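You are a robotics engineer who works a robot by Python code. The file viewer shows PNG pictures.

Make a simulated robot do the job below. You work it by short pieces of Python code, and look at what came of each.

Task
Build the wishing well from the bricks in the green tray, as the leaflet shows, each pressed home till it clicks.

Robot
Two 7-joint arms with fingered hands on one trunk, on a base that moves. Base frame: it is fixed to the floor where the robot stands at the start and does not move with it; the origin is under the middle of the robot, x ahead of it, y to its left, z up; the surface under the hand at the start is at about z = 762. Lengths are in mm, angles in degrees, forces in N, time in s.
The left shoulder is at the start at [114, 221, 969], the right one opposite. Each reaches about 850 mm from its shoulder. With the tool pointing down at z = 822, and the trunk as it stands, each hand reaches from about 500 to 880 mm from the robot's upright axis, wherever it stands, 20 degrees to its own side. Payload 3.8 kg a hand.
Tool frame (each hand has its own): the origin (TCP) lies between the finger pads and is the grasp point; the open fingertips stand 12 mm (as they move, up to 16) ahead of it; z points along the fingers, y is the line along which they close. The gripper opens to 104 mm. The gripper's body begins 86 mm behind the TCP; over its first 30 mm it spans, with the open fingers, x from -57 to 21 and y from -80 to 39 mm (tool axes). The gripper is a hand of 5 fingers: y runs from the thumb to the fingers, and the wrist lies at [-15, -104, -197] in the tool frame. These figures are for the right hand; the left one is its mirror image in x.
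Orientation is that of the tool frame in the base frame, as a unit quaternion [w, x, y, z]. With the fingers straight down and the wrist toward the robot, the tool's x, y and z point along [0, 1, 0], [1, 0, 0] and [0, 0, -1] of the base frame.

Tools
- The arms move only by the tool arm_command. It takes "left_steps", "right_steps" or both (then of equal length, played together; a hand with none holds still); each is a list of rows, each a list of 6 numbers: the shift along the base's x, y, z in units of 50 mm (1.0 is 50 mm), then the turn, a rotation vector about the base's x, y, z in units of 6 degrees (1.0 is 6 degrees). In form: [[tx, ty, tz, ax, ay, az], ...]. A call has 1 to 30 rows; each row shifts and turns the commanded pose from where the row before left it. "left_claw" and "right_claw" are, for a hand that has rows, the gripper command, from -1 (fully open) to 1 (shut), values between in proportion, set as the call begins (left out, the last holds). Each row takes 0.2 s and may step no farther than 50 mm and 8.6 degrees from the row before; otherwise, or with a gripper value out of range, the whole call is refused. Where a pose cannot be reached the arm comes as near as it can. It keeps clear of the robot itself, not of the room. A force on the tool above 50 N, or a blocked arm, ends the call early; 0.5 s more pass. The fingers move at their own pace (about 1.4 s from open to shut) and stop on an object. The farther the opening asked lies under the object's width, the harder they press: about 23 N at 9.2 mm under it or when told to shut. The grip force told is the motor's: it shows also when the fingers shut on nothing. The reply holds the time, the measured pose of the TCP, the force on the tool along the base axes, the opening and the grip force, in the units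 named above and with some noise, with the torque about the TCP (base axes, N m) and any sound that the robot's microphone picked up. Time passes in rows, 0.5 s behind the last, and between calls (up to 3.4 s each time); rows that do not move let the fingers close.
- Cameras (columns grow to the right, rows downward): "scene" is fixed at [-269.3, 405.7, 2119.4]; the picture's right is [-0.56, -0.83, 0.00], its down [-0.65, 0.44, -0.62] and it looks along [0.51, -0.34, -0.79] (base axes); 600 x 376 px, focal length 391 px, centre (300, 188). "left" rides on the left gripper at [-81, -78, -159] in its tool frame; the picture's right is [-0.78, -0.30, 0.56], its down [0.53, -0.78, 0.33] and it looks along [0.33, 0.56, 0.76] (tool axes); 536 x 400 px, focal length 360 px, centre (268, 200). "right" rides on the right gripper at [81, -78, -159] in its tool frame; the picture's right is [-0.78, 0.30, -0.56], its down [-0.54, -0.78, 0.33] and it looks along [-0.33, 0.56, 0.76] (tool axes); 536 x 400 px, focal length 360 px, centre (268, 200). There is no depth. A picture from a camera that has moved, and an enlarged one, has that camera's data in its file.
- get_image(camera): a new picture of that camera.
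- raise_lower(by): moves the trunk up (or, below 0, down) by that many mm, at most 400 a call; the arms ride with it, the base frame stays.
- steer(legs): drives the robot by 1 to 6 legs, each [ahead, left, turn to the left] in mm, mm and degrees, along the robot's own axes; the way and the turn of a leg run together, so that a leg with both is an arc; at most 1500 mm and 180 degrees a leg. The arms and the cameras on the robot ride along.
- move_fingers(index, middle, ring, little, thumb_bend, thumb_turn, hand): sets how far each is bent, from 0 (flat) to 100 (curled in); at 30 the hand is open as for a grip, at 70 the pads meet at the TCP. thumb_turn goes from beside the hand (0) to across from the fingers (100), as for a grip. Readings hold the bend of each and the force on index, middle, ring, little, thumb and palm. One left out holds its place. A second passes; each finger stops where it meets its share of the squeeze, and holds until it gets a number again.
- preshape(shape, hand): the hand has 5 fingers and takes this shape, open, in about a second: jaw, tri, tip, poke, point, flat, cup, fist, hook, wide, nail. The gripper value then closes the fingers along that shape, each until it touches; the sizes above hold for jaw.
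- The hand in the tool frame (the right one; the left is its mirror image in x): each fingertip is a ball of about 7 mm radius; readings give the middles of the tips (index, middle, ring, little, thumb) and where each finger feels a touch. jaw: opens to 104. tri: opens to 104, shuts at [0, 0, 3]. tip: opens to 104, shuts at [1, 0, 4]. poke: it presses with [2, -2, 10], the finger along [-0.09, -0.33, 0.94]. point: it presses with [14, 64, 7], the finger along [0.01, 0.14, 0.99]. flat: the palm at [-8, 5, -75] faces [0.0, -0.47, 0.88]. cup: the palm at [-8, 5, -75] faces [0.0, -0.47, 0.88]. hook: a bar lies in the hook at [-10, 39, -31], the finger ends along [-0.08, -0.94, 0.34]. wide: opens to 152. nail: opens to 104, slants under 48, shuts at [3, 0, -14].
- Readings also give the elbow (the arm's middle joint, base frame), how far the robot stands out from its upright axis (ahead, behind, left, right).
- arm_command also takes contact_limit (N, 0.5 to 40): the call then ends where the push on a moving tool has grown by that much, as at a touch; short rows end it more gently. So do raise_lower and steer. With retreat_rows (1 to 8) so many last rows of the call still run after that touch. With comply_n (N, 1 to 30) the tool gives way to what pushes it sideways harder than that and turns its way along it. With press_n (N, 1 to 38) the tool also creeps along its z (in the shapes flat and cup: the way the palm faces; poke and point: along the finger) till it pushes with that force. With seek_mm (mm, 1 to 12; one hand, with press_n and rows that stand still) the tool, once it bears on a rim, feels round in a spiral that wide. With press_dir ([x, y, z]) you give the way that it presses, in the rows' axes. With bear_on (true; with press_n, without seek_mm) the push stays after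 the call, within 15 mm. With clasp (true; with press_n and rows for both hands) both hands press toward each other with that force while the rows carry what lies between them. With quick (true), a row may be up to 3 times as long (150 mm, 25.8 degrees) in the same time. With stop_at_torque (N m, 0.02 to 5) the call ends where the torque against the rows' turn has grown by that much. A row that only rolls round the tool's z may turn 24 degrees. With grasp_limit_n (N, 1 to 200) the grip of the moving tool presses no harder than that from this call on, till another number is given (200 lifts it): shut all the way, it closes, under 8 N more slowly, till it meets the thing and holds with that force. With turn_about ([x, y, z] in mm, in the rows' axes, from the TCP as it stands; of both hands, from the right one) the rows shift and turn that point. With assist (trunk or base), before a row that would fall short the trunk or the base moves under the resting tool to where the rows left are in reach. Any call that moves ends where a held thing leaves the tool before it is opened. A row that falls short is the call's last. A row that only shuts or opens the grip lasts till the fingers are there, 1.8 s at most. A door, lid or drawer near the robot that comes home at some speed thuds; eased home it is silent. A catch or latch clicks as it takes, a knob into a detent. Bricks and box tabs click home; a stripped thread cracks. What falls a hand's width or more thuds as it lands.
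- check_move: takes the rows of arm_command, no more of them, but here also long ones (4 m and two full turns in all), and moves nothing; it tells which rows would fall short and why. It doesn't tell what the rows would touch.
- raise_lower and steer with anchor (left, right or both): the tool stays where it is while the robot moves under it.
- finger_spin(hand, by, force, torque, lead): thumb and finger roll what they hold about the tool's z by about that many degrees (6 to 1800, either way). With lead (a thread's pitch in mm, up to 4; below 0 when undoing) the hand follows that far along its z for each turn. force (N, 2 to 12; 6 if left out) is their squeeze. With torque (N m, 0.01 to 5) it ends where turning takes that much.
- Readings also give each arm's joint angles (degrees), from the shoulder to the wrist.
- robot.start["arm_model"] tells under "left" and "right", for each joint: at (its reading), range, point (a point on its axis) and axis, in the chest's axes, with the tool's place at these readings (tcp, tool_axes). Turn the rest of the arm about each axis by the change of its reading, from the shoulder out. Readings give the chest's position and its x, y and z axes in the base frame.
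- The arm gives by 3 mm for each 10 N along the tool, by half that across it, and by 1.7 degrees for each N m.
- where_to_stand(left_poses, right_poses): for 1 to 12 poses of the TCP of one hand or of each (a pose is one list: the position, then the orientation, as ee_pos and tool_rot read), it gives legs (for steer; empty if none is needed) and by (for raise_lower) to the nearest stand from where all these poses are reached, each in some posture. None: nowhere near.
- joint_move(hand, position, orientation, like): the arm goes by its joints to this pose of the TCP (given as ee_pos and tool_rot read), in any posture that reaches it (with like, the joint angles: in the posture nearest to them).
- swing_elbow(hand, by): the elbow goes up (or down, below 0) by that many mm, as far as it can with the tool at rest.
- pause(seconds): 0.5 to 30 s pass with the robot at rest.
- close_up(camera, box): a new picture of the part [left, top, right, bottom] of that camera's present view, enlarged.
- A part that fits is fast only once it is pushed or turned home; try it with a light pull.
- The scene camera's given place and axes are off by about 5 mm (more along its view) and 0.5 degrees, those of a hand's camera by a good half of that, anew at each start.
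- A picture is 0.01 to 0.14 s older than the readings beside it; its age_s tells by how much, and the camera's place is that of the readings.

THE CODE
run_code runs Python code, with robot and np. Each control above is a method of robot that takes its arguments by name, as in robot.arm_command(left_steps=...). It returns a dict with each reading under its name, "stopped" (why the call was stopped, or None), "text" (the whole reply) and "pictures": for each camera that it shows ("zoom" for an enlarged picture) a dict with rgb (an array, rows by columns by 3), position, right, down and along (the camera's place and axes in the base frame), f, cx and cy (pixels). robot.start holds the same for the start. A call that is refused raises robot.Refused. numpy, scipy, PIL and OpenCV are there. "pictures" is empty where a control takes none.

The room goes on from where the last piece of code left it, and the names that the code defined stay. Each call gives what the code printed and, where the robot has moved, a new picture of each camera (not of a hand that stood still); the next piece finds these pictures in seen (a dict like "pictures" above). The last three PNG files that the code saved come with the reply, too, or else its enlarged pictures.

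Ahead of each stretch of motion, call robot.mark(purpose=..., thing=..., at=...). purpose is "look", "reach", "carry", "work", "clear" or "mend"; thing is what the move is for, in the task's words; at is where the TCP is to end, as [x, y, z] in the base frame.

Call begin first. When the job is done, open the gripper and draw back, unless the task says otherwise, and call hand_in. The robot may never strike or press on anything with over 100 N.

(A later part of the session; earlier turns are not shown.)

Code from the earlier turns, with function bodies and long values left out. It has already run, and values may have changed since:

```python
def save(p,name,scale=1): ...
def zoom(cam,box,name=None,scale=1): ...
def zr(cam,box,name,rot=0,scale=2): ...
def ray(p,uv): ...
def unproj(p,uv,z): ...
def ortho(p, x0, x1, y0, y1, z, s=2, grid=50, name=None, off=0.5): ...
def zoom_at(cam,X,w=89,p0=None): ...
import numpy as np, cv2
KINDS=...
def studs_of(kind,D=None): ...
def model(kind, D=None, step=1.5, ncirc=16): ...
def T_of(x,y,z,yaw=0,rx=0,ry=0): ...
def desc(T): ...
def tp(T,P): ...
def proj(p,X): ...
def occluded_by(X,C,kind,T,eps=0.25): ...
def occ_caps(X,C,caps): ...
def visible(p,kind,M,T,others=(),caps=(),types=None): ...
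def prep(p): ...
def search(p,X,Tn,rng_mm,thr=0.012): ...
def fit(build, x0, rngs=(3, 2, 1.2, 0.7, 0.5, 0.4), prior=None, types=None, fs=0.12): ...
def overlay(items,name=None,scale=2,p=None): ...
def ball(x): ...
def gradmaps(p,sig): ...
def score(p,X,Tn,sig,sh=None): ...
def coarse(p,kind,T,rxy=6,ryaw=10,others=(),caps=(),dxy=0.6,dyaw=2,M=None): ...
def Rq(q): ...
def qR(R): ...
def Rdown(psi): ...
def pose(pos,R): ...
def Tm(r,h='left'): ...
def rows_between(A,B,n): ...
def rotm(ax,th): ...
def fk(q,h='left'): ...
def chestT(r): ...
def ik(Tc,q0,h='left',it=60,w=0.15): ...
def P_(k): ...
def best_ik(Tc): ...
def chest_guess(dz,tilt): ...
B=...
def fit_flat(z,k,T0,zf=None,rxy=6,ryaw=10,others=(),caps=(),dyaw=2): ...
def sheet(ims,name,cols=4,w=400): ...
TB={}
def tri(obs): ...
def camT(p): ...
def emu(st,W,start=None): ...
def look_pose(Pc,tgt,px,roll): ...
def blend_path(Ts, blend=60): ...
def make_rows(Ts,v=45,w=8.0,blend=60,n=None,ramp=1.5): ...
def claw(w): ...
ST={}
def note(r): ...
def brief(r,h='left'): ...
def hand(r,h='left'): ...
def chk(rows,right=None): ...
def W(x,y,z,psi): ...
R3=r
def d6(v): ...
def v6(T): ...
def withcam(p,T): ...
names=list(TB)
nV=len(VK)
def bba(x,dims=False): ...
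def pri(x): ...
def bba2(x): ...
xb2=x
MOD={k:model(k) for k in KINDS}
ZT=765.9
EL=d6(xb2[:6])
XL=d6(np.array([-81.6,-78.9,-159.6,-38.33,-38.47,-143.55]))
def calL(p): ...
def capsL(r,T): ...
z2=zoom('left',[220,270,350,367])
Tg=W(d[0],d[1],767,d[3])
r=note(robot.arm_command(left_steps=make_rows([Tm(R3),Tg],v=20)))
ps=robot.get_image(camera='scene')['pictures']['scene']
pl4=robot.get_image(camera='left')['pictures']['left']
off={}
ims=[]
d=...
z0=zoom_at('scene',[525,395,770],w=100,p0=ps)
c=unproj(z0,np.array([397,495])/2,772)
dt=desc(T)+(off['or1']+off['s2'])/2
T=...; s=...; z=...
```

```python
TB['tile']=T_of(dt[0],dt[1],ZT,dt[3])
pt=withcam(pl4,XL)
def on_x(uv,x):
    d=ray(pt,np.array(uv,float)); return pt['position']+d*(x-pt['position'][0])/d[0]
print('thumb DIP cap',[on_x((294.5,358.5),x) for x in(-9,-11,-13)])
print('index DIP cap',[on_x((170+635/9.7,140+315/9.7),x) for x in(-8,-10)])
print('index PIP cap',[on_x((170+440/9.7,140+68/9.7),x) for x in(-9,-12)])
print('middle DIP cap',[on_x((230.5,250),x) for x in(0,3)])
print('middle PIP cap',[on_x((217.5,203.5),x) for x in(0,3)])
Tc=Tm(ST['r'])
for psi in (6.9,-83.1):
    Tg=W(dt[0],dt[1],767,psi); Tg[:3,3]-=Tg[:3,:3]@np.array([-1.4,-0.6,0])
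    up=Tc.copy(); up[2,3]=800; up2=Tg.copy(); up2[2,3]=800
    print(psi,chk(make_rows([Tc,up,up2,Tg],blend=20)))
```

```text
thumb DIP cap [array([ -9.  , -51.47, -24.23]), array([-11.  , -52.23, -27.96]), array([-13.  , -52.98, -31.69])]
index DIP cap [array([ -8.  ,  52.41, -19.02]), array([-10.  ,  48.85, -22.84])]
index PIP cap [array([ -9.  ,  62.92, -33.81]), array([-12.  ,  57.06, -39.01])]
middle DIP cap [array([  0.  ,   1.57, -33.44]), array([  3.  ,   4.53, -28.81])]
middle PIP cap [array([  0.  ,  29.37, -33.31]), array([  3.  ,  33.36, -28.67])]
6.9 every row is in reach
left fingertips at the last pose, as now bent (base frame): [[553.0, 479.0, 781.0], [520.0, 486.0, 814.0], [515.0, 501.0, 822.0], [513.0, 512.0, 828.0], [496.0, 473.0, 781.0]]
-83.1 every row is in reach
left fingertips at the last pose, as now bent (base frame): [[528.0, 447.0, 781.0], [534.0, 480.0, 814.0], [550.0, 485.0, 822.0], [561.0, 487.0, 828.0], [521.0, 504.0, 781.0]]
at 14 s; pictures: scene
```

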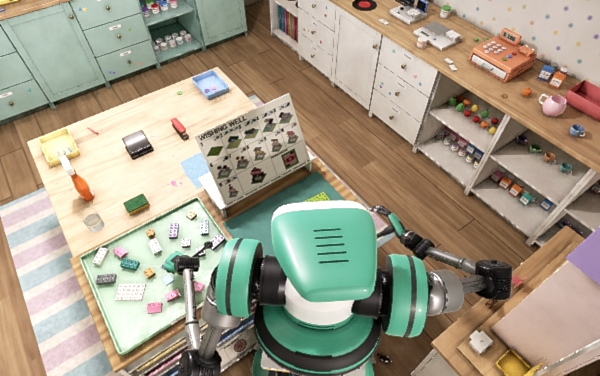

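```python
robot.mark(purpose='mend',thing='light blue 2x2 tile, which shifted in the tray',at=[float(Tg[0,3]),float(Tg[1,3]),760.])
up=Tc.copy(); up[2,3]=800; up2=Tg.copy(); up2[2,3]=800
rows=make_rows([Tc,up,up2,Tg],blend=15,v=25)
r=note(robot.arm_command(left_steps=rows)); brief(r); hand(r)
pl5=robot.get_image(camera='left')['pictures']['left']
z=calL(zoom_at('left',TB['tile'][:3,3]+[0,0,4],w=110,p0=pl5))
T,s,inf=fit_flat(z,'tile',TB['tile'],rxy=4,ryaw=4); print(desc(T),s,inf['rms']); overlay([(z,'tile',MOD['tile'],T,(),())],'a.png')
Ttcp=camT(z)@np.linalg.inv(XL); print('tile in tool',(np.linalg.inv(Ttcp)@T)[:3,3], Ttcp[:3,3])
```

```text
t 17.8 pos [525.1 475.3 765.8] psi -83.1 z [-0.004, 0.002, -1.0] F [-0.9, -0.3, 0.2] M [0.0, -0.01, 0.0] open 42.0 grip 0.0 stopped None ["left joints allow a turn about the tool's z of: [110.0, -320.0]"]
 tips [[-1.2, 27.4, -14.4], [8.6, -4.3, -47.7], [25.6, -7.4, -54.2], [36.1, -7.5, -60.6], [-1.0, -28.6, -14.0]] bend [63.0, 93.0, 95.0, 96.0, 41.0, 100.0] ff [0.0, 0.0, 0.0, 0.1, 0.1, 0.0] q [-41.9, 38.4, 49.9, 86.9, 95.4, -77.7, -90.1] []
[523.2  475.31 765.9    7.21   0.     0.  ] 0.545 0.083
tile in tool [-1.58 -2.11 -0.03] [525.03 473.41 765.85]
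at 18 s; pictures: scene, left, a.png
```

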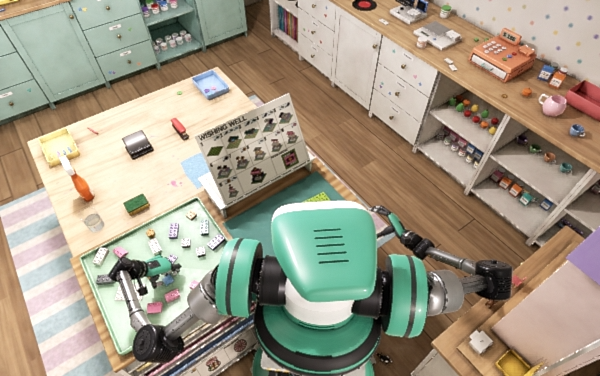

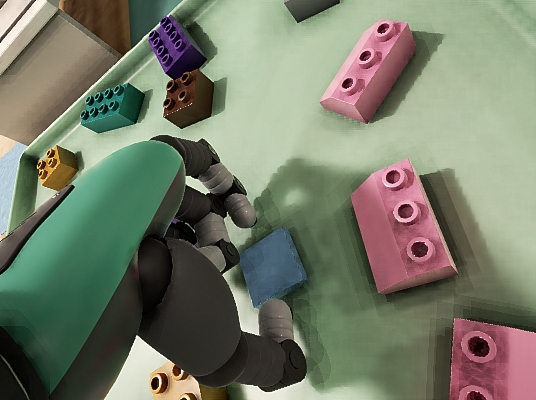

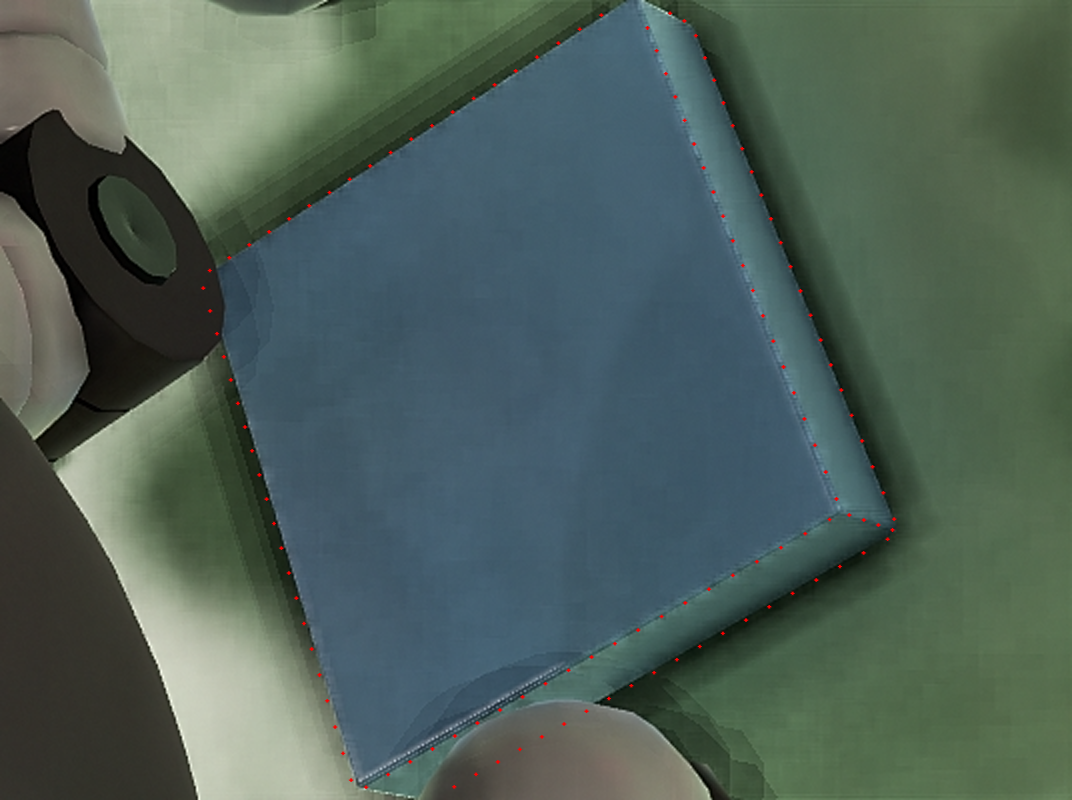

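```python
Z6=[0,0,0,0,0,0]
robot.mark(purpose='reach',thing='light blue 2x2 tile',at=[524.,475.,760.])
r=note(robot.arm_command(left_steps=[[0,1.0/50,-2/50,0,0,0]]+[Z6]*5,press_n=3)); brief(r); hand(r)
r=note(robot.arm_command(left_steps=[Z6]*6,left_claw=1,grasp_limit_n=6,press_n=3)); brief(r); hand(r); print(r['text'])
zoom('left',[210,200,340,330],'a.png',2);
```

```text
t 19.3 pos [525.3 475.1 760. ] psi -83.0 z [-0.002, 0.002, -1.0] F [-0.15, 0.41, 0.26] M [0.02, 0.03, -0.01] open 42.2 grip 0.1 stopped None ["left joints allow a turn about the tool's z of: [120.0, -320.0]"]
 tips [[-1.2, 27.4, -14.4], [8.6, -4.3, -47.7], [24.0, -7.2, -55.3], [36.1, -7.5, -60.6], [-1.0, -29.4, -15.0]] bend [63.0, 93.0, 95.0, 96.0, 41.0, 100.0] ff [0.2, 0.1, 0.0, 0.0, 0.2, 0.0] q [-41.2, 38.4, 49.0, 85.7, 95.2, -77.2, -90.9] []
t 21.0 pos [525.2 474.8 760.5] psi -83.0 z [-0.004, 0.004, -1.0] F [1.28, -0.31, 4.03] M [0.03, 0.01, 0.0] open 17.9 grip 5.6 stopped None ["left joints allow a turn about the tool's z of: [110.0, -320.0]"]
 tips [[-4.2, 12.3, -15.0], [9.2, -2.7, -52.4], [24.2, -7.0, -60.6], [36.3, -6.9, -66.5], [-2.4, -16.0, -17.6]] bend [74.0, 96.0, 98.0, 99.0, 50.0, 100.0] ff [0.4, 0.0, 0.0, 0.0, 1.1, 0.0] q [-41.2, 38.4, 49.1, 85.8, 95.1, -77.2, -90.8] [('left_touch', [[-0.2, 7.9, -9.7], None, None, None, [-1.4, -15.7, -11.1]])]
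time_s: 21.0
left_ee_pos: [525.2, 474.8, 760.5]
left_tool_rot: [-0.002, 0.998, 0.061, -0.002]
left_ft_force: [0.7, -0.9, 5.0]
left_mean force: [1.28, -0.31, 4.03]
left_wrist_torque: [0.03, 0.01, 0.0]
left_opening: 17.9
left_grip_force: 5.6
left_shape: nail
left_bend: [74.0, 96.0, 98.0, 99.0, 50.0, 100.0]
left_finger forces: [0.4, 0.0, 0.0, 0.0, 1.1, 0.0]
left_fingertips: [[-4.2, 12.3, -15.0], [9.2, -2.7, -52.4], [24.2, -7.0, -60.6], [36.3, -6.9, -66.5], [-2.4, -16.0, -17.6]]
left_touch: [[-0.2, 7.9, -9.7], -, -, -, [-1.4, -15.7, -11.1]]
left_joint angles: [-41.2, 38.4, 49.1, 85.8, 95.1, -77.2, -90.8]
left_elbow: [210.2, 554.8, 1036.8]
right_ee_pos: [270.3, -279.6, 826.5]
right_tool_rot: [-0.06, 0.737, 0.466, 0.486]
right_ft_force: [-0.2, 0.2, -0.2]
right_mean force: [-0.1, 0.13, -0.08]
right_wrist_torque: [0.01, -0.02, 0.01]
right_opening: 103.7
right_grip_force: 0.0
right_shape: jaw
right_bend: [30.0, 30.0, 30.0, 30.0, 30.0, 97.0]
right_finger forces: [0.1, 0.0, 0.0, 0.0, 0.1, 0.1]
right_fingertips: [[5.8, 58.0, 3.1], [-11.0, 58.3, 3.8], [-28.6, 59.5, -0.1], [-43.1, 56.5, -19.6], [-0.6, -59.4, 2.0]]
right_joint angles: [58.8, 65.3, -100.1, 92.0, -130.0, -31.3, -113.9]
right_elbow: [-177.4, -291.8, 1104.8]
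left joints allow a turn about the tool's z of: [110.0, -320.0]
trunk travel left (down, up): [-273.0, 183.0]
robot x, y, heading: [17.3, 169.4, -40.6]
stands out: [558.0, 383.0, 707.0, 541.0]
chest position: [14.0, 169.6, 1200.2]
chest axes: [[0.7571, -0.6471, -0.0904], [0.6498, 0.7601, 0.0004], [0.0685, -0.059, 0.9959]]
at 21 s; pictures: scene, left, a.png
```

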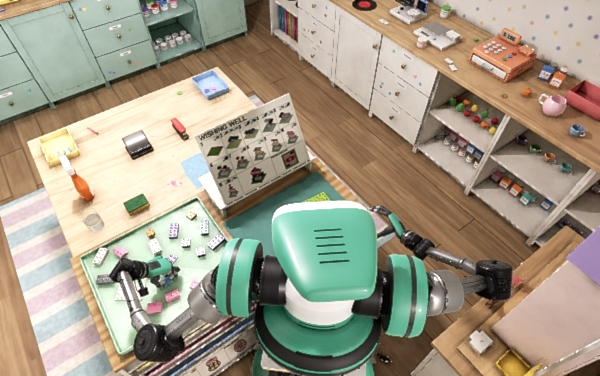

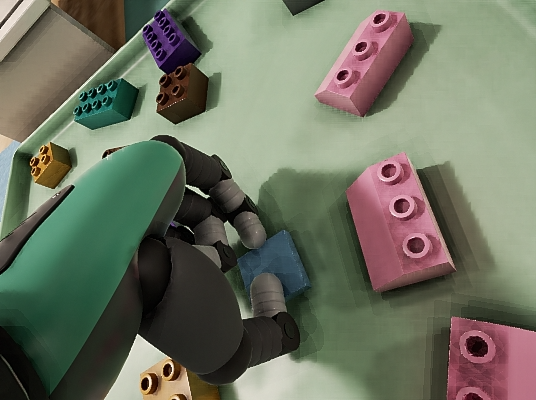

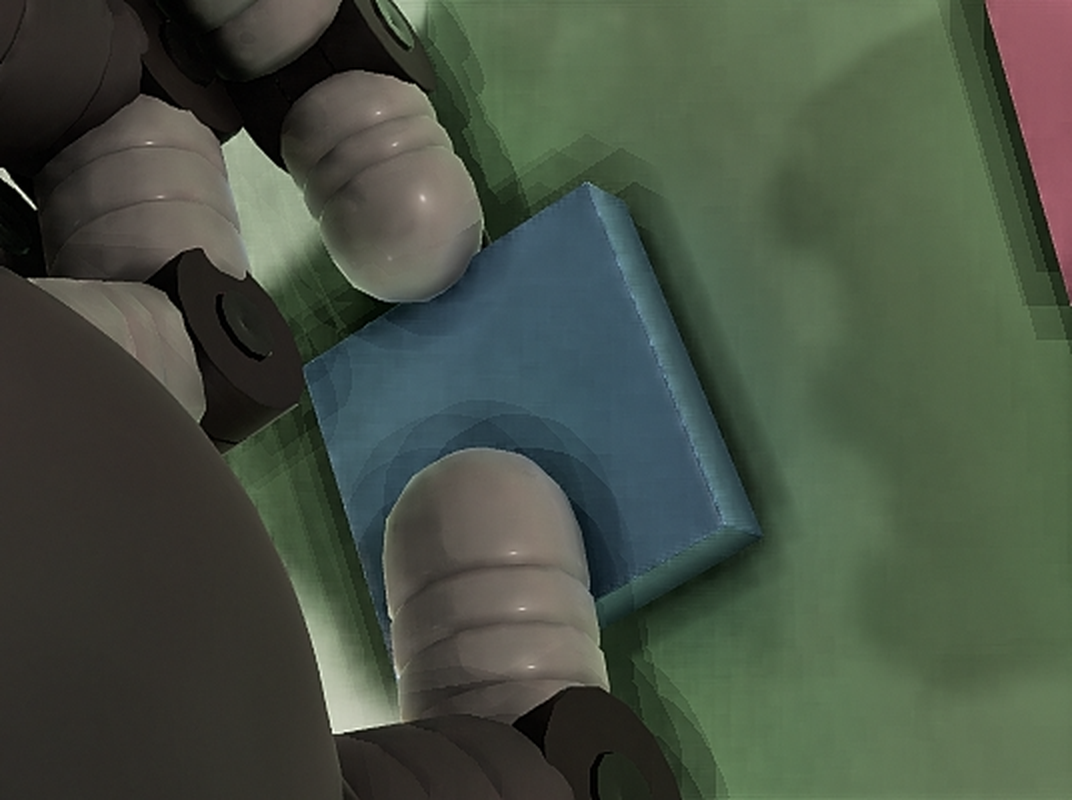

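```python
robot.mark(purpose='mend',thing='light blue 2x2 tile, missed pinch',at=[524.,475.,756.])
r=note(robot.arm_command(left_steps=[[0,0,3/50,0,0,0]]+[Z6]*2,left_claw=claw(43))); brief(r); hand(r)
pl5=robot.get_image(camera='left')['pictures']['left']
z=calL(zoom_at('left',TB['tile'][:3,3]+[0,0,4],w=110,p0=pl5))
T,s,inf=fit_flat(z,'tile',TB['tile'],rxy=4,ryaw=4)
q,inf=fit(lambda q:[(z,'tile',MOD['tile'],T_of(*q),(),())],desc(T)[:4],rngs=(.7,.5,.4)); print(desc(T),q,s,inf['rms'],inf['sd']); overlay([(z,'tile',MOD['tile'],T_of(*q),(),())],'a.png')
Ttcp=camT(z)@np.linalg.inv(XL); print('tile in tool',(np.linalg.inv(Ttcp)@T_of(*q))[:3,3], Ttcp[:3,3])
```

```text
t 22.0 pos [525.3 476.3 762.4] psi -83.0 z [-0.004, 0.004, -1.0] F [0.1, -0.64, 2.38] M [0.03, 0.01, 0.02] open 43.5 grip 0.1 stopped None ["left joints allow a turn about the tool's z of: [110.0, -320.0]"]
 tips [[-0.8, 28.4, -14.0], [9.4, -4.0, -47.3], [25.2, -6.4, -55.2], [37.6, -8.2, -62.2], [-0.9, -29.5, -15.3]] bend [62.0, 93.0, 95.0, 96.0, 41.0, 100.0] ff [0.0, 0.0, 0.1, 0.0, 0.3, 0.0] q [-41.4, 38.4, 49.4, 86.0, 95.1, -77.4, -90.6] [('left_touch', [None, None, None, None, [-1.7, -30.8, -9.5]])]
[518.3  479.17 765.9    3.22   0.     0.  ] [518.89 478.7  764.77   3.67] 0.173 0.063 [0.3  0.24 0.55 0.49]
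tile in tool [-6.34 -3.96 -3.2 ] [525.64 475.56 761.52]
at 22 s; pictures: scene, left, a.png
```

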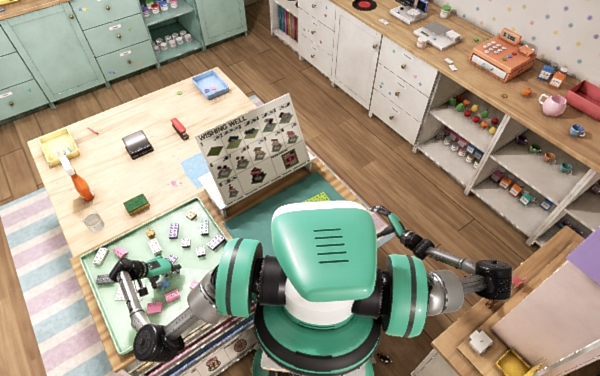

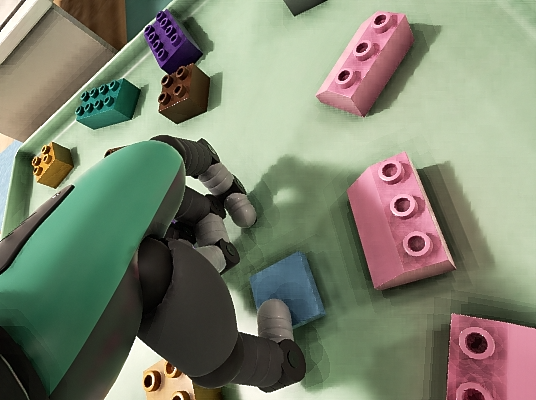

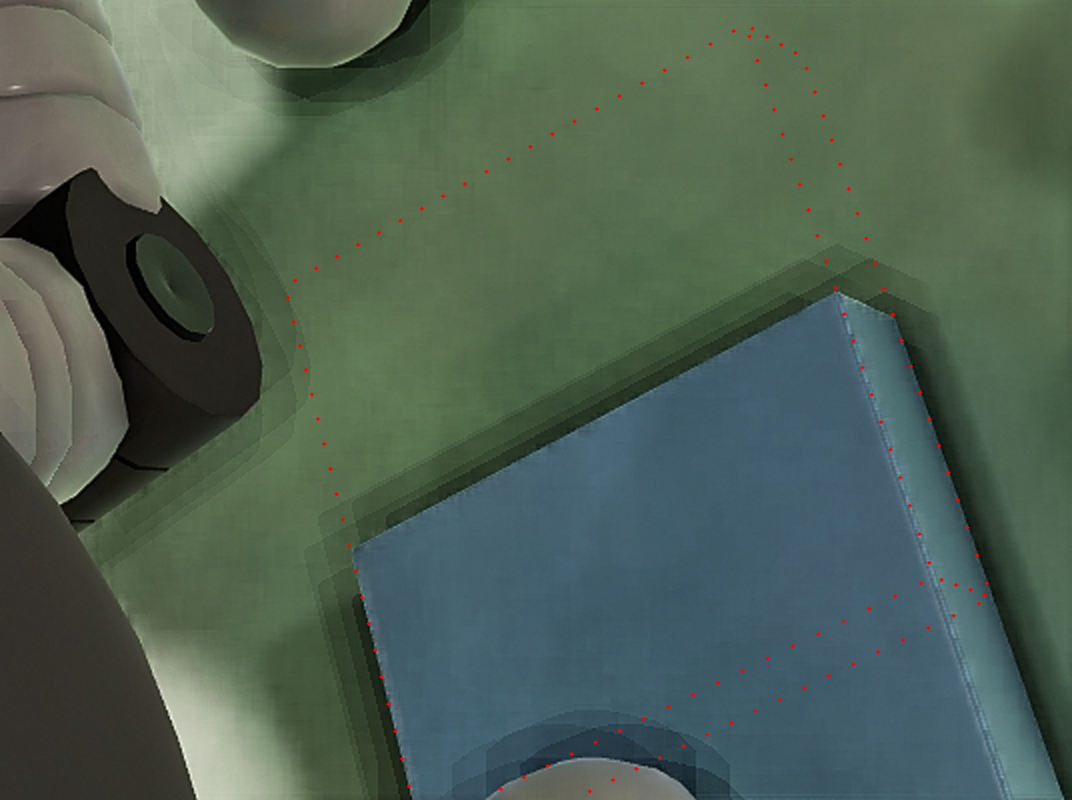

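```python
def caps_nail(r,Ttcp):
    t=np.array(r['left_fingertips']); i,th=t[0],t[4]
    c=[(i,i+[0,22,-8],7.5,10),(i+[0,22,-8],i+[0,32,-25],10,11),(i+[0,32,-25],np.array([-6,25,-80]),11,14),
       (th,th+[0,-24,-12],8.5,12.5),(th+[0,-24,-12],np.array([-8,-50,-62]),12.5,14),(np.array([-8,-50,-62]),np.array([-5,-30,-95]),19,22),
       (np.array([9,2,-32]),np.array([9,32,-31]),10.5,10.5),(np.array([9,2,-32]),t[1],10.5,8)]
    return [(tp(Ttcp,a),tp(Ttcp,b),r0,r1) for a,b,r0,r1 in c]
z=calL(zoom('left',[230,235,350,325+10])); Ttcp=camT(z)@np.linalg.inv(XL); cp=caps_nail(r,Ttcp)
T,s,inf=fit_flat(z,'tile',T_of(519,492,ZT,4),rxy=8,ryaw=6,caps=cp)
q,inf=fit(lambda q:[(z,'tile',MOD['tile'],T_of(*q),(),cp)],desc(T)[:4],rngs=(.7,.5,.4)); print(desc(T),q,s,inf['rms'],inf['sd']); overlay([(z,'tile',MOD['tile'],T,(),cp)],'a.png')
Tt=np.linalg.inv(Ttcp)@T; print('tile in tool',Tt[:3,3], Ttcp[:3,3])
```

```text
[517.36 494.96 765.9    3.85   0.     0.  ] [517.67 494.71 765.17   3.7 ] 0.662 0.044 [0.16 0.12 0.34 0.19]
tile in tool [ -5.88 -20.29  -4.25] [525.64 475.56 761.52]
at 22 s; pictures: a.png
```

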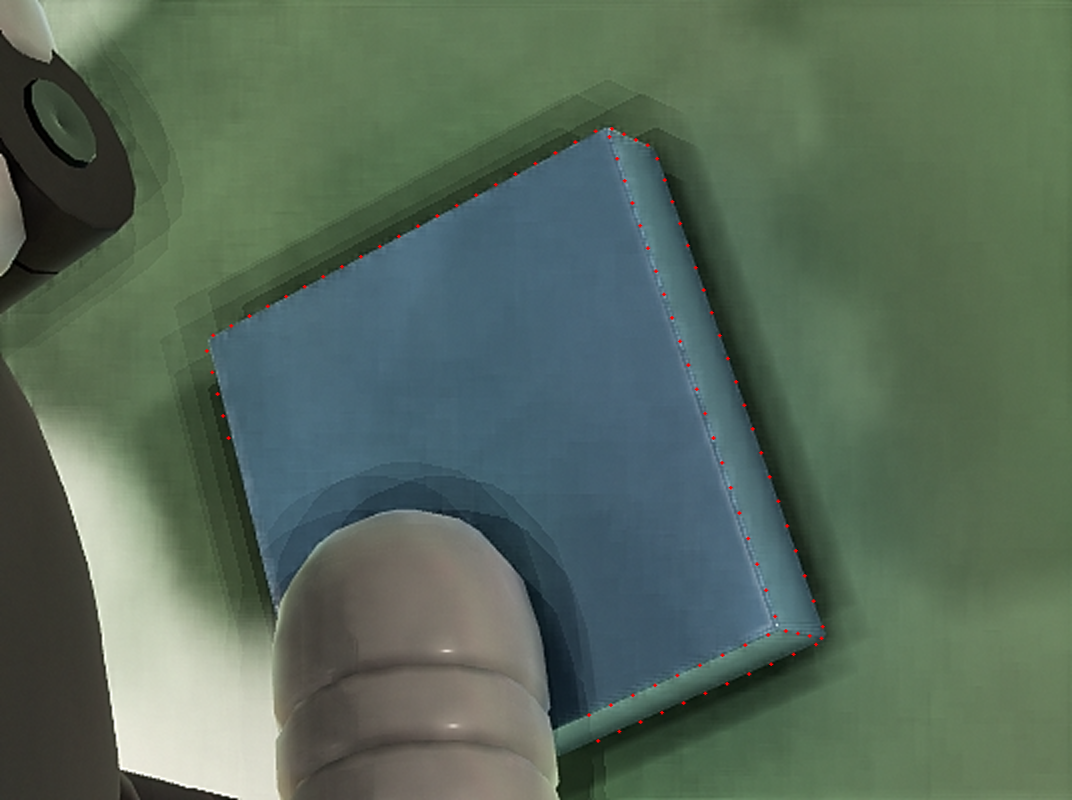

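```python
TB['tile']=T_of(517.5,494.8,ZT,3.8); Tc=Tm(ST['r'])
Tg=W(517.5,494.8,760,3.8-90); Tg[:3,3]-=Tg[:3,:3]@np.array([-1.6,-0.8,0])
up=Tc.copy(); up[2,3]=772; up2=Tg.copy(); up2[2,3]=772
robot.mark(purpose='mend',thing='light blue 2x2 tile, missed pinch',at=[float(Tg[0,3]),float(Tg[1,3]),756.])
r=note(robot.arm_command(left_steps=make_rows([Tc,up,up2,Tg],v=8,blend=4))); brief(r); hand(r)
if abs(r['left_ft_force'][2])<2.5:
    r=note(robot.arm_command(left_steps=[Z6]*8,press_n=3)); brief(r); hand(r)
z=calL(zoom('left',[210,215,340,312])); Ttcp=camT(z)@np.linalg.inv(XL); cp=caps_nail(r,Ttcp)
T,s,inf=fit_flat(z,'tile',TB['tile'],rxy=4,ryaw=4,caps=cp)
q,inf=fit(lambda q:[(z,'tile',MOD['tile'],T_of(*q),(),cp)],desc(T)[:4],rngs=(.7,.5,.4)); print(desc(T),q,s,inf['rms'],inf['sd']); overlay([(z,'tile',MOD['tile'],T,(),cp)],'a.png')
Tt=np.linalg.inv(Ttcp)@T_of(*q); print('tile in tool',Tt[:3,3], Ttcp[:3,3])
```

```text
t 23.8 pos [518.9 493.2 761.4] psi -86.1 z [0.002, 0.002, -1.0] F [0.6, 0.4, 4.4] M [0.1, -0.01, -0.04] open 43.5 grip 0.0 stopped None ["left joints allow a turn about the tool's z of: [110.0, -330.0]"]
 tips [[-0.8, 28.4, -14.0], [9.4, -4.0, -47.3], [25.2, -6.4, -55.2], [37.6, -8.2, -62.2], [-0.8, -29.9, -14.7]] bend [62.0, 93.0, 95.0, 96.0, 41.0, 100.0] ff [0.0, 0.0, 0.0, 0.0, 0.0, 0.1] q [-41.8, 38.7, 50.6, 83.3, 96.0, -80.2, -95.9] []
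[512.34 498.2  765.9    0.34   0.     0.  ] [512.37 498.16 765.78   0.17] 0.124 0.049 [0.38 0.33 0.73 0.63]
tile in tool [-6.89 -5.4  -3.88] [519.62 493.26 761.88]
at 24 s; pictures: scene, left, a.png
```

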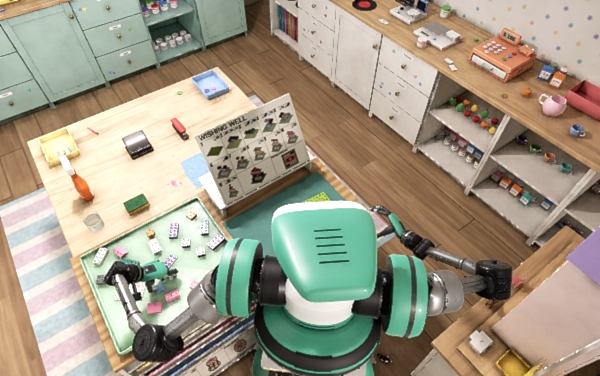

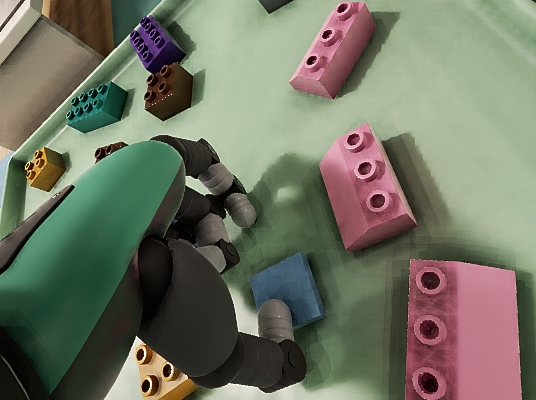

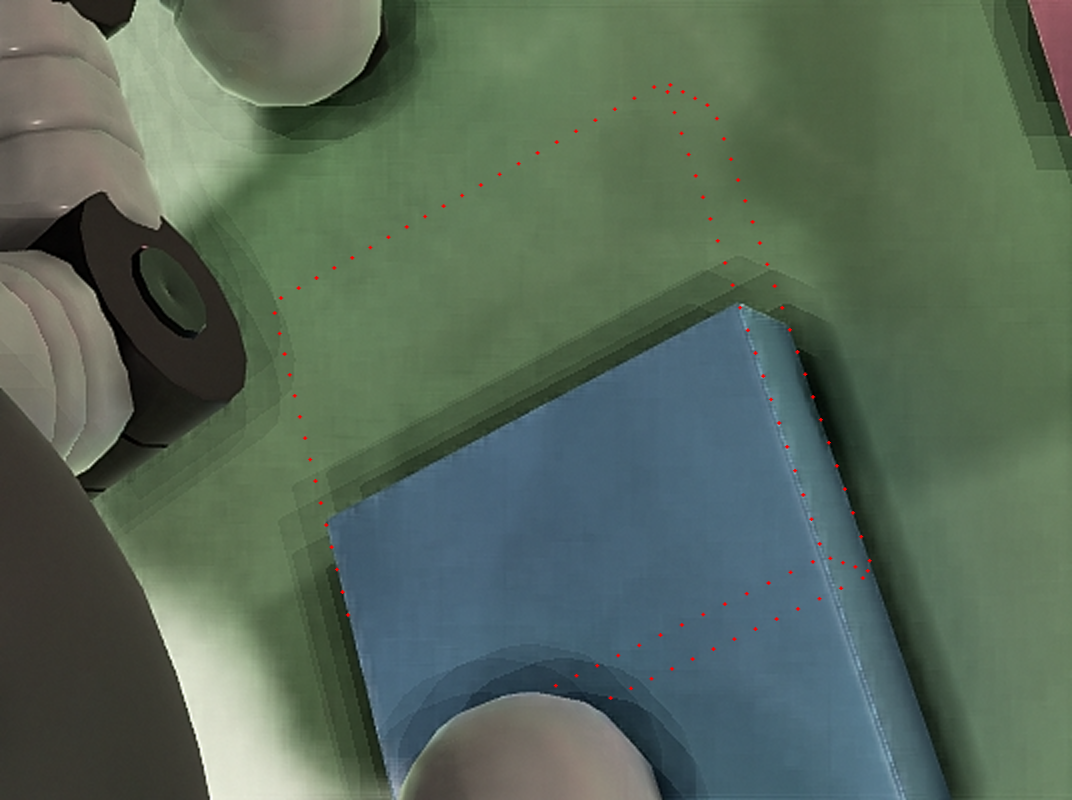

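```python
robot.mark(purpose='mend',thing='light blue 2x2 tile clinging to the thumb',at=[519.,493.,776.])
zoom('left',[235,280,325,347],'b.png',2)
r=note(robot.arm_command(left_steps=[[0,0,5/50,0,0,0]]*3+[Z6]*2)); brief(r); hand(r)
z=calL(zoom('left',[225,235,365,340],'a.png',2))
ps=robot.get_image(camera='scene')['pictures']['scene']; save(zoom_at('scene',[515,500,775],w=60,p0=ps),'c.png',2)
```

```text
t 25.0 pos [518.3 493.3 775.4] psi -86.1 z [0.0, 0.0, -1.0] F [0.02, -0.09, 0.19] M [0.02, -0.01, -0.02] open 43.5 grip 0.1 stopped None ["left joints allow a turn about the tool's z of: [110.0, -330.0]"]
 tips [[-0.8, 28.4, -14.0], [9.4, -4.0, -47.3], [25.2, -6.4, -55.2], [37.1, -8.3, -61.9], [-0.8, -29.9, -14.7]] bend [62.0, 93.0, 95.0, 96.0, 40.0, 100.0] ff [0.0, 0.1, 0.0, 0.0, 0.2, 0.0] q [-43.0, 38.6, 52.6, 85.2, 96.4, -81.4, -94.5] []
at 25 s; pictures: scene, left, b.png, a.png, c.png
```

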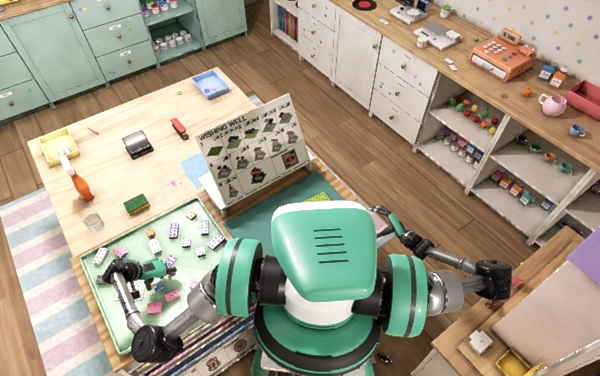

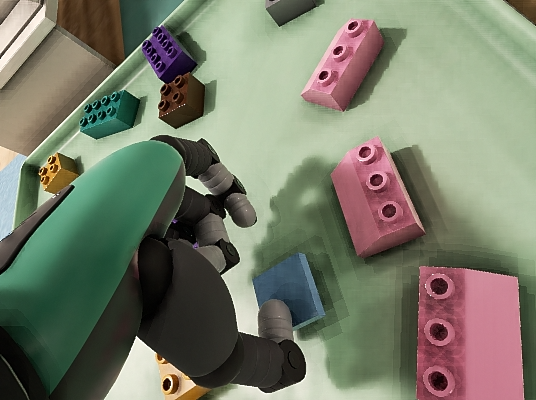

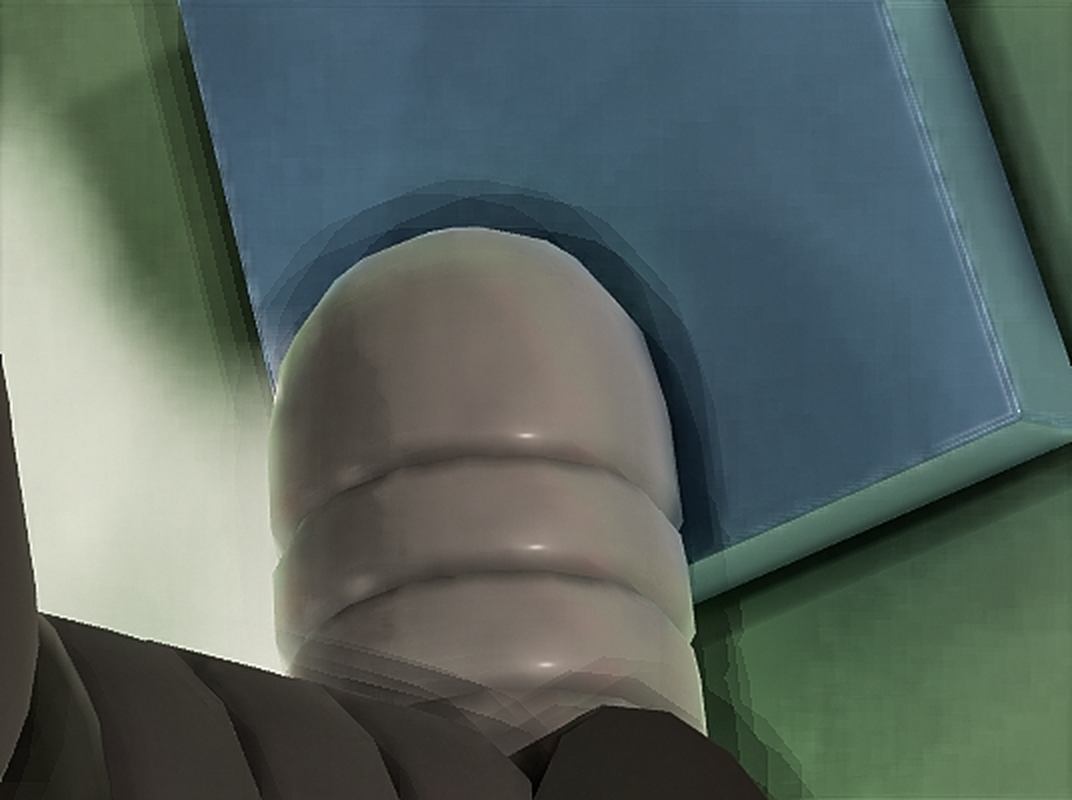

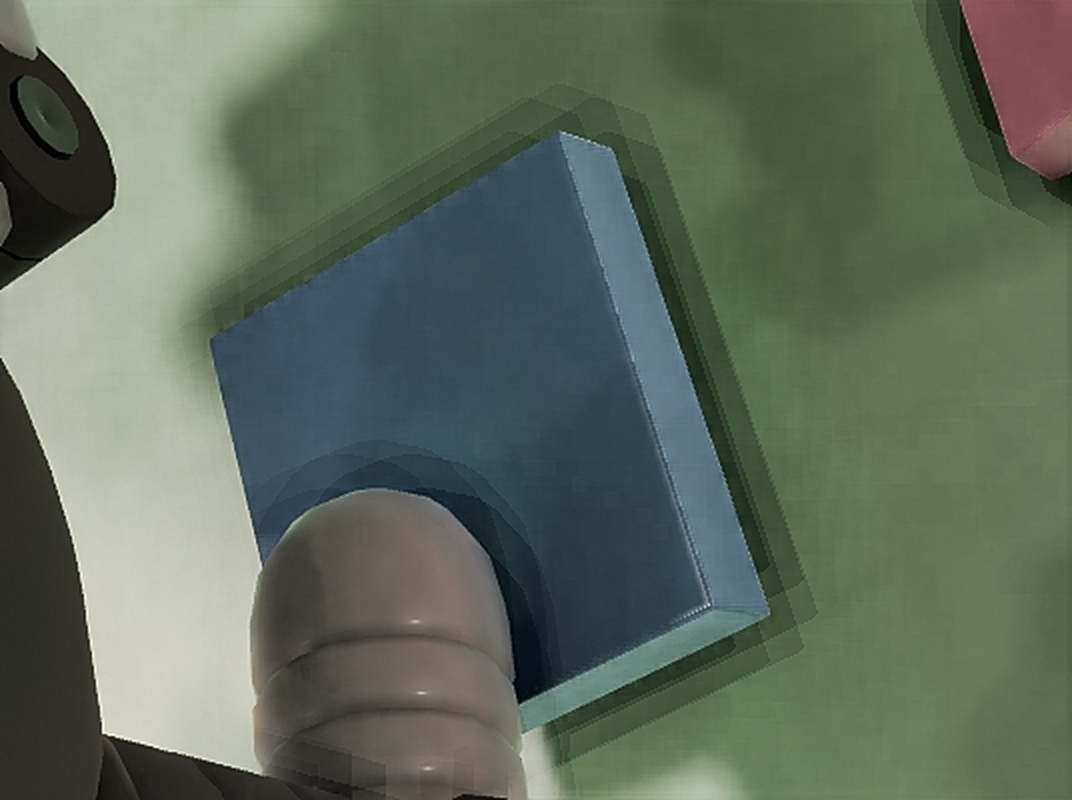

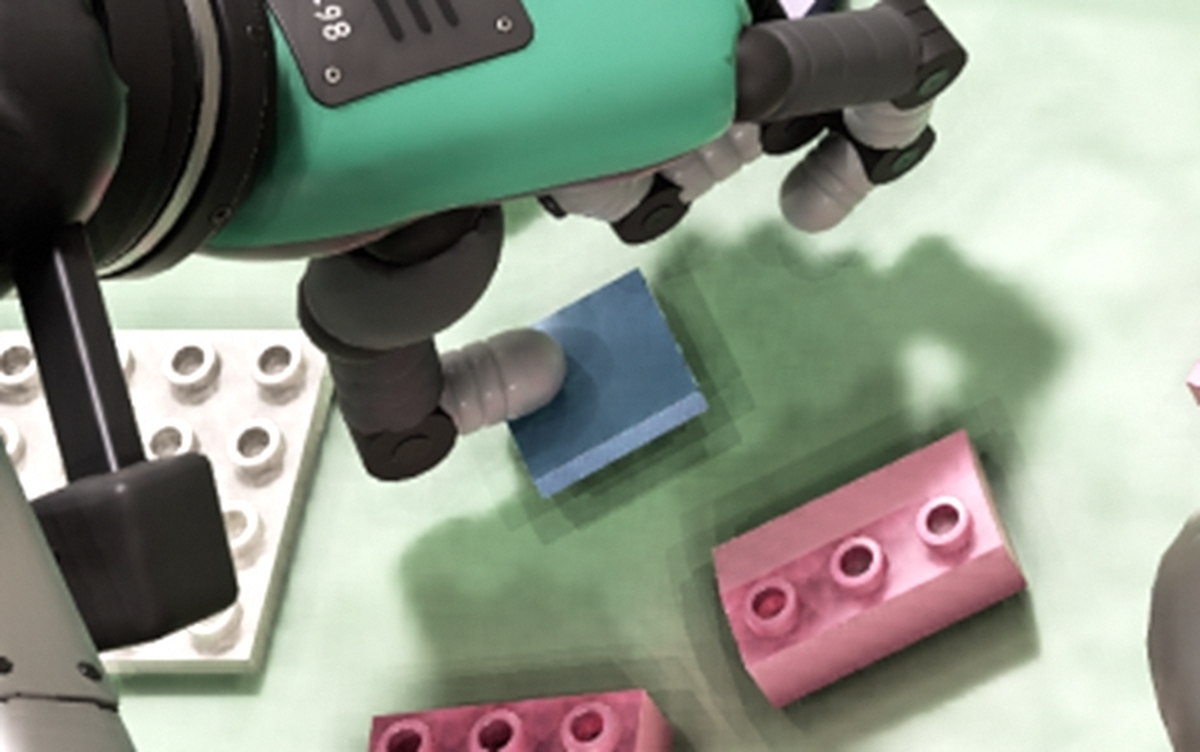

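```python
zt=withcam(z,XL); cp=caps_nail(r,np.eye(4))
FL=np.diag([1.,-1,-1,1])
def fit6(p_,k,T0,caps=(),others=(),rngs=(2,1.2,.7,.5,.4),w=0.02):
    q,inf=fit(lambda q:[(p_,k,MOD[k],T0@d6(q),others,caps)],np.zeros(6),rngs=rngs,prior=lambda q:q*w)
    return T0@d6(q),inf
T0=pose([-6.5,-21,-3.5],np.eye(3))@FL
T6,inf=fit6(zt,'tile',T0,cp); print(T6[:3,3],v6(FL@T6)[3:],inf['rms'],inf['sd'])
overlay([(zt,'tile',MOD['tile'],T6,(),cp)],'a.png')
print('thumb centre in tile frame',tp(np.linalg.inv(T6),np.array(r['left_fingertips'][4])))
zoom('left',[195,170,284,237],'b.png',2)
save(zoom_at('scene',[520,470,785],w=40,p0=ps),'c.png',2)
```

```text
[ -5.82 -20.85  -2.94] [ 0.92 -0.85 -0.15] 0.084 [0.36 0.44 1.   1.1  1.29 0.51]
thumb centre in tile frame [ 5.17  9.25 11.54]
at 25 s; pictures: a.png, b.png, c.png
```

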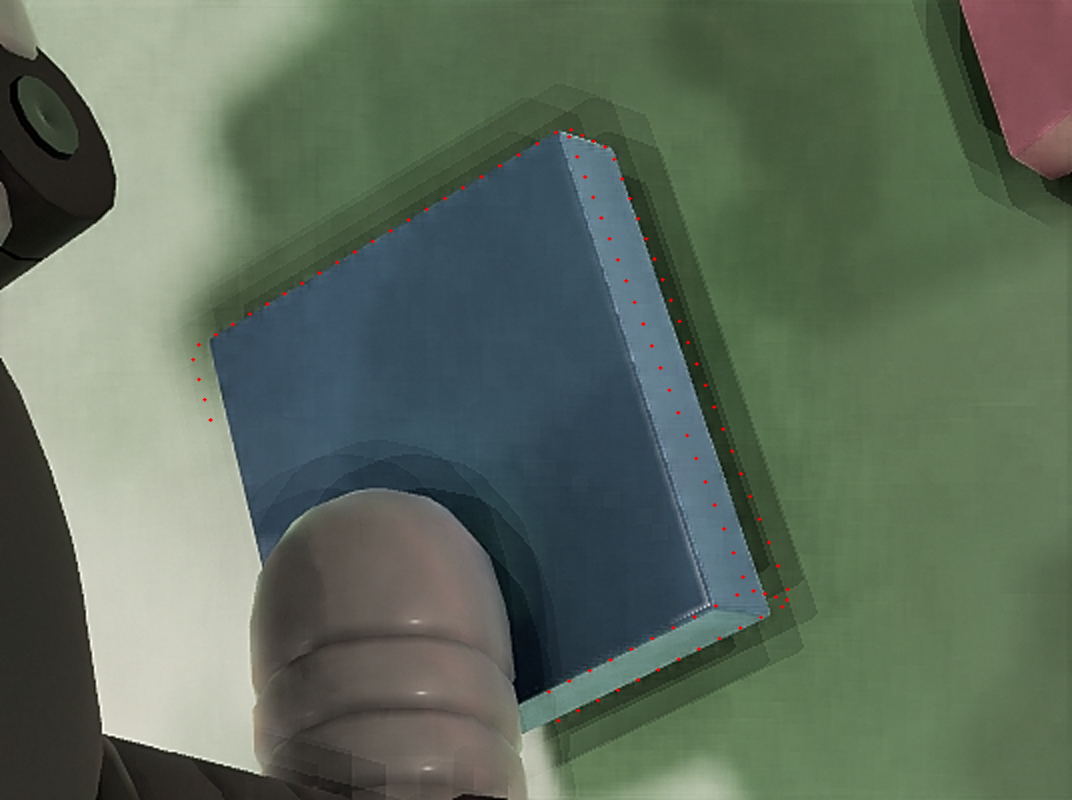

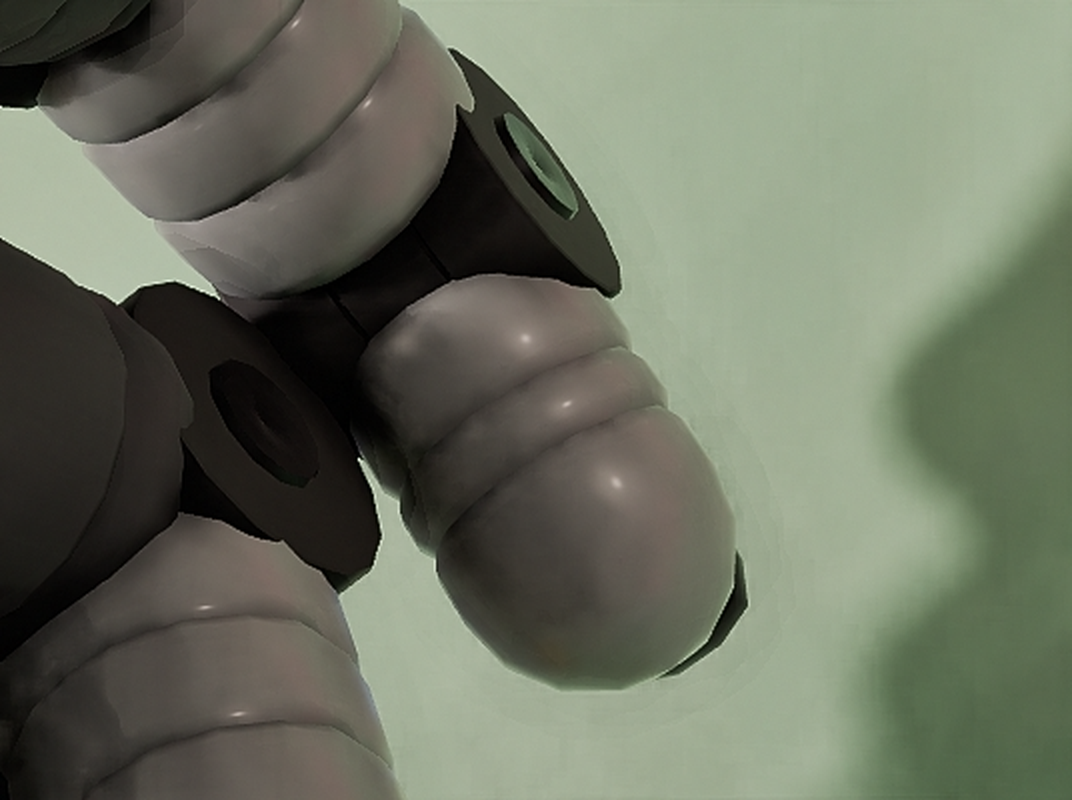

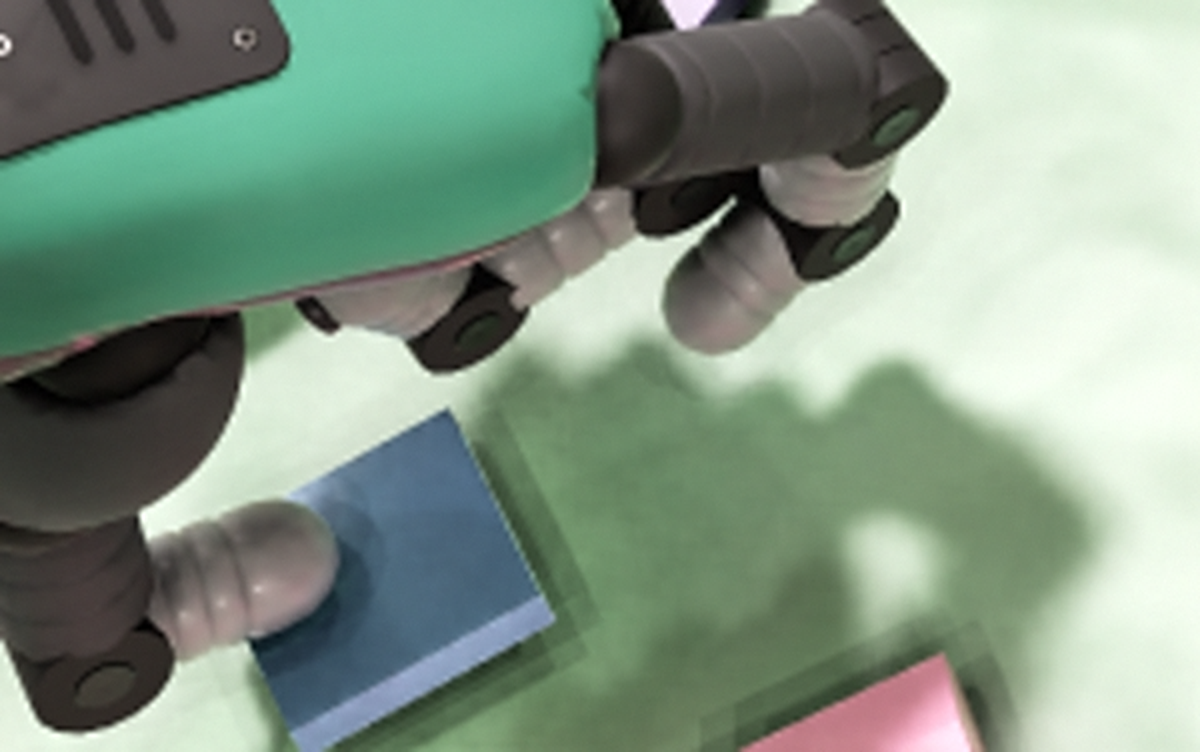

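```python
robot.mark(purpose='mend',thing='light blue 2x2 tile clinging to the thumb',at=[519.,493.,766.])
r=note(robot.move_fingers(index=90,hand='left')); brief(r); hand(r)
zoom('left',[190,190,360,340],'a.png',2)
ps=robot.get_image(camera='scene')['pictures']['scene']; save(zoom_at('scene',[515,490,780],w=60,p0=ps),'c.png',2)
```

```text
t 26.3 pos [518.3 493.3 775.4] psi -86.1 z [0.0, 0.0, -1.0] F [0.15, 0.11, -0.28] M [0.01, 0.0, -0.02] open 34.5 grip 0.3 stopped None []
 tips [[-4.6, 18.9, -15.7], [9.4, -4.0, -47.3], [25.2, -6.4, -55.2], [37.1, -8.3, -61.9], [-0.8, -29.9, -14.7]] bend [72.0, 93.0, 95.0, 96.0, 40.0, 100.0] ff [0.0, 0.0, 0.1, 0.0, 0.1, 0.0] q [-43.0, 38.6, 52.6, 85.2, 96.4, -81.4, -94.5] []
at 26 s; pictures: scene, left, a.png, c.png
```

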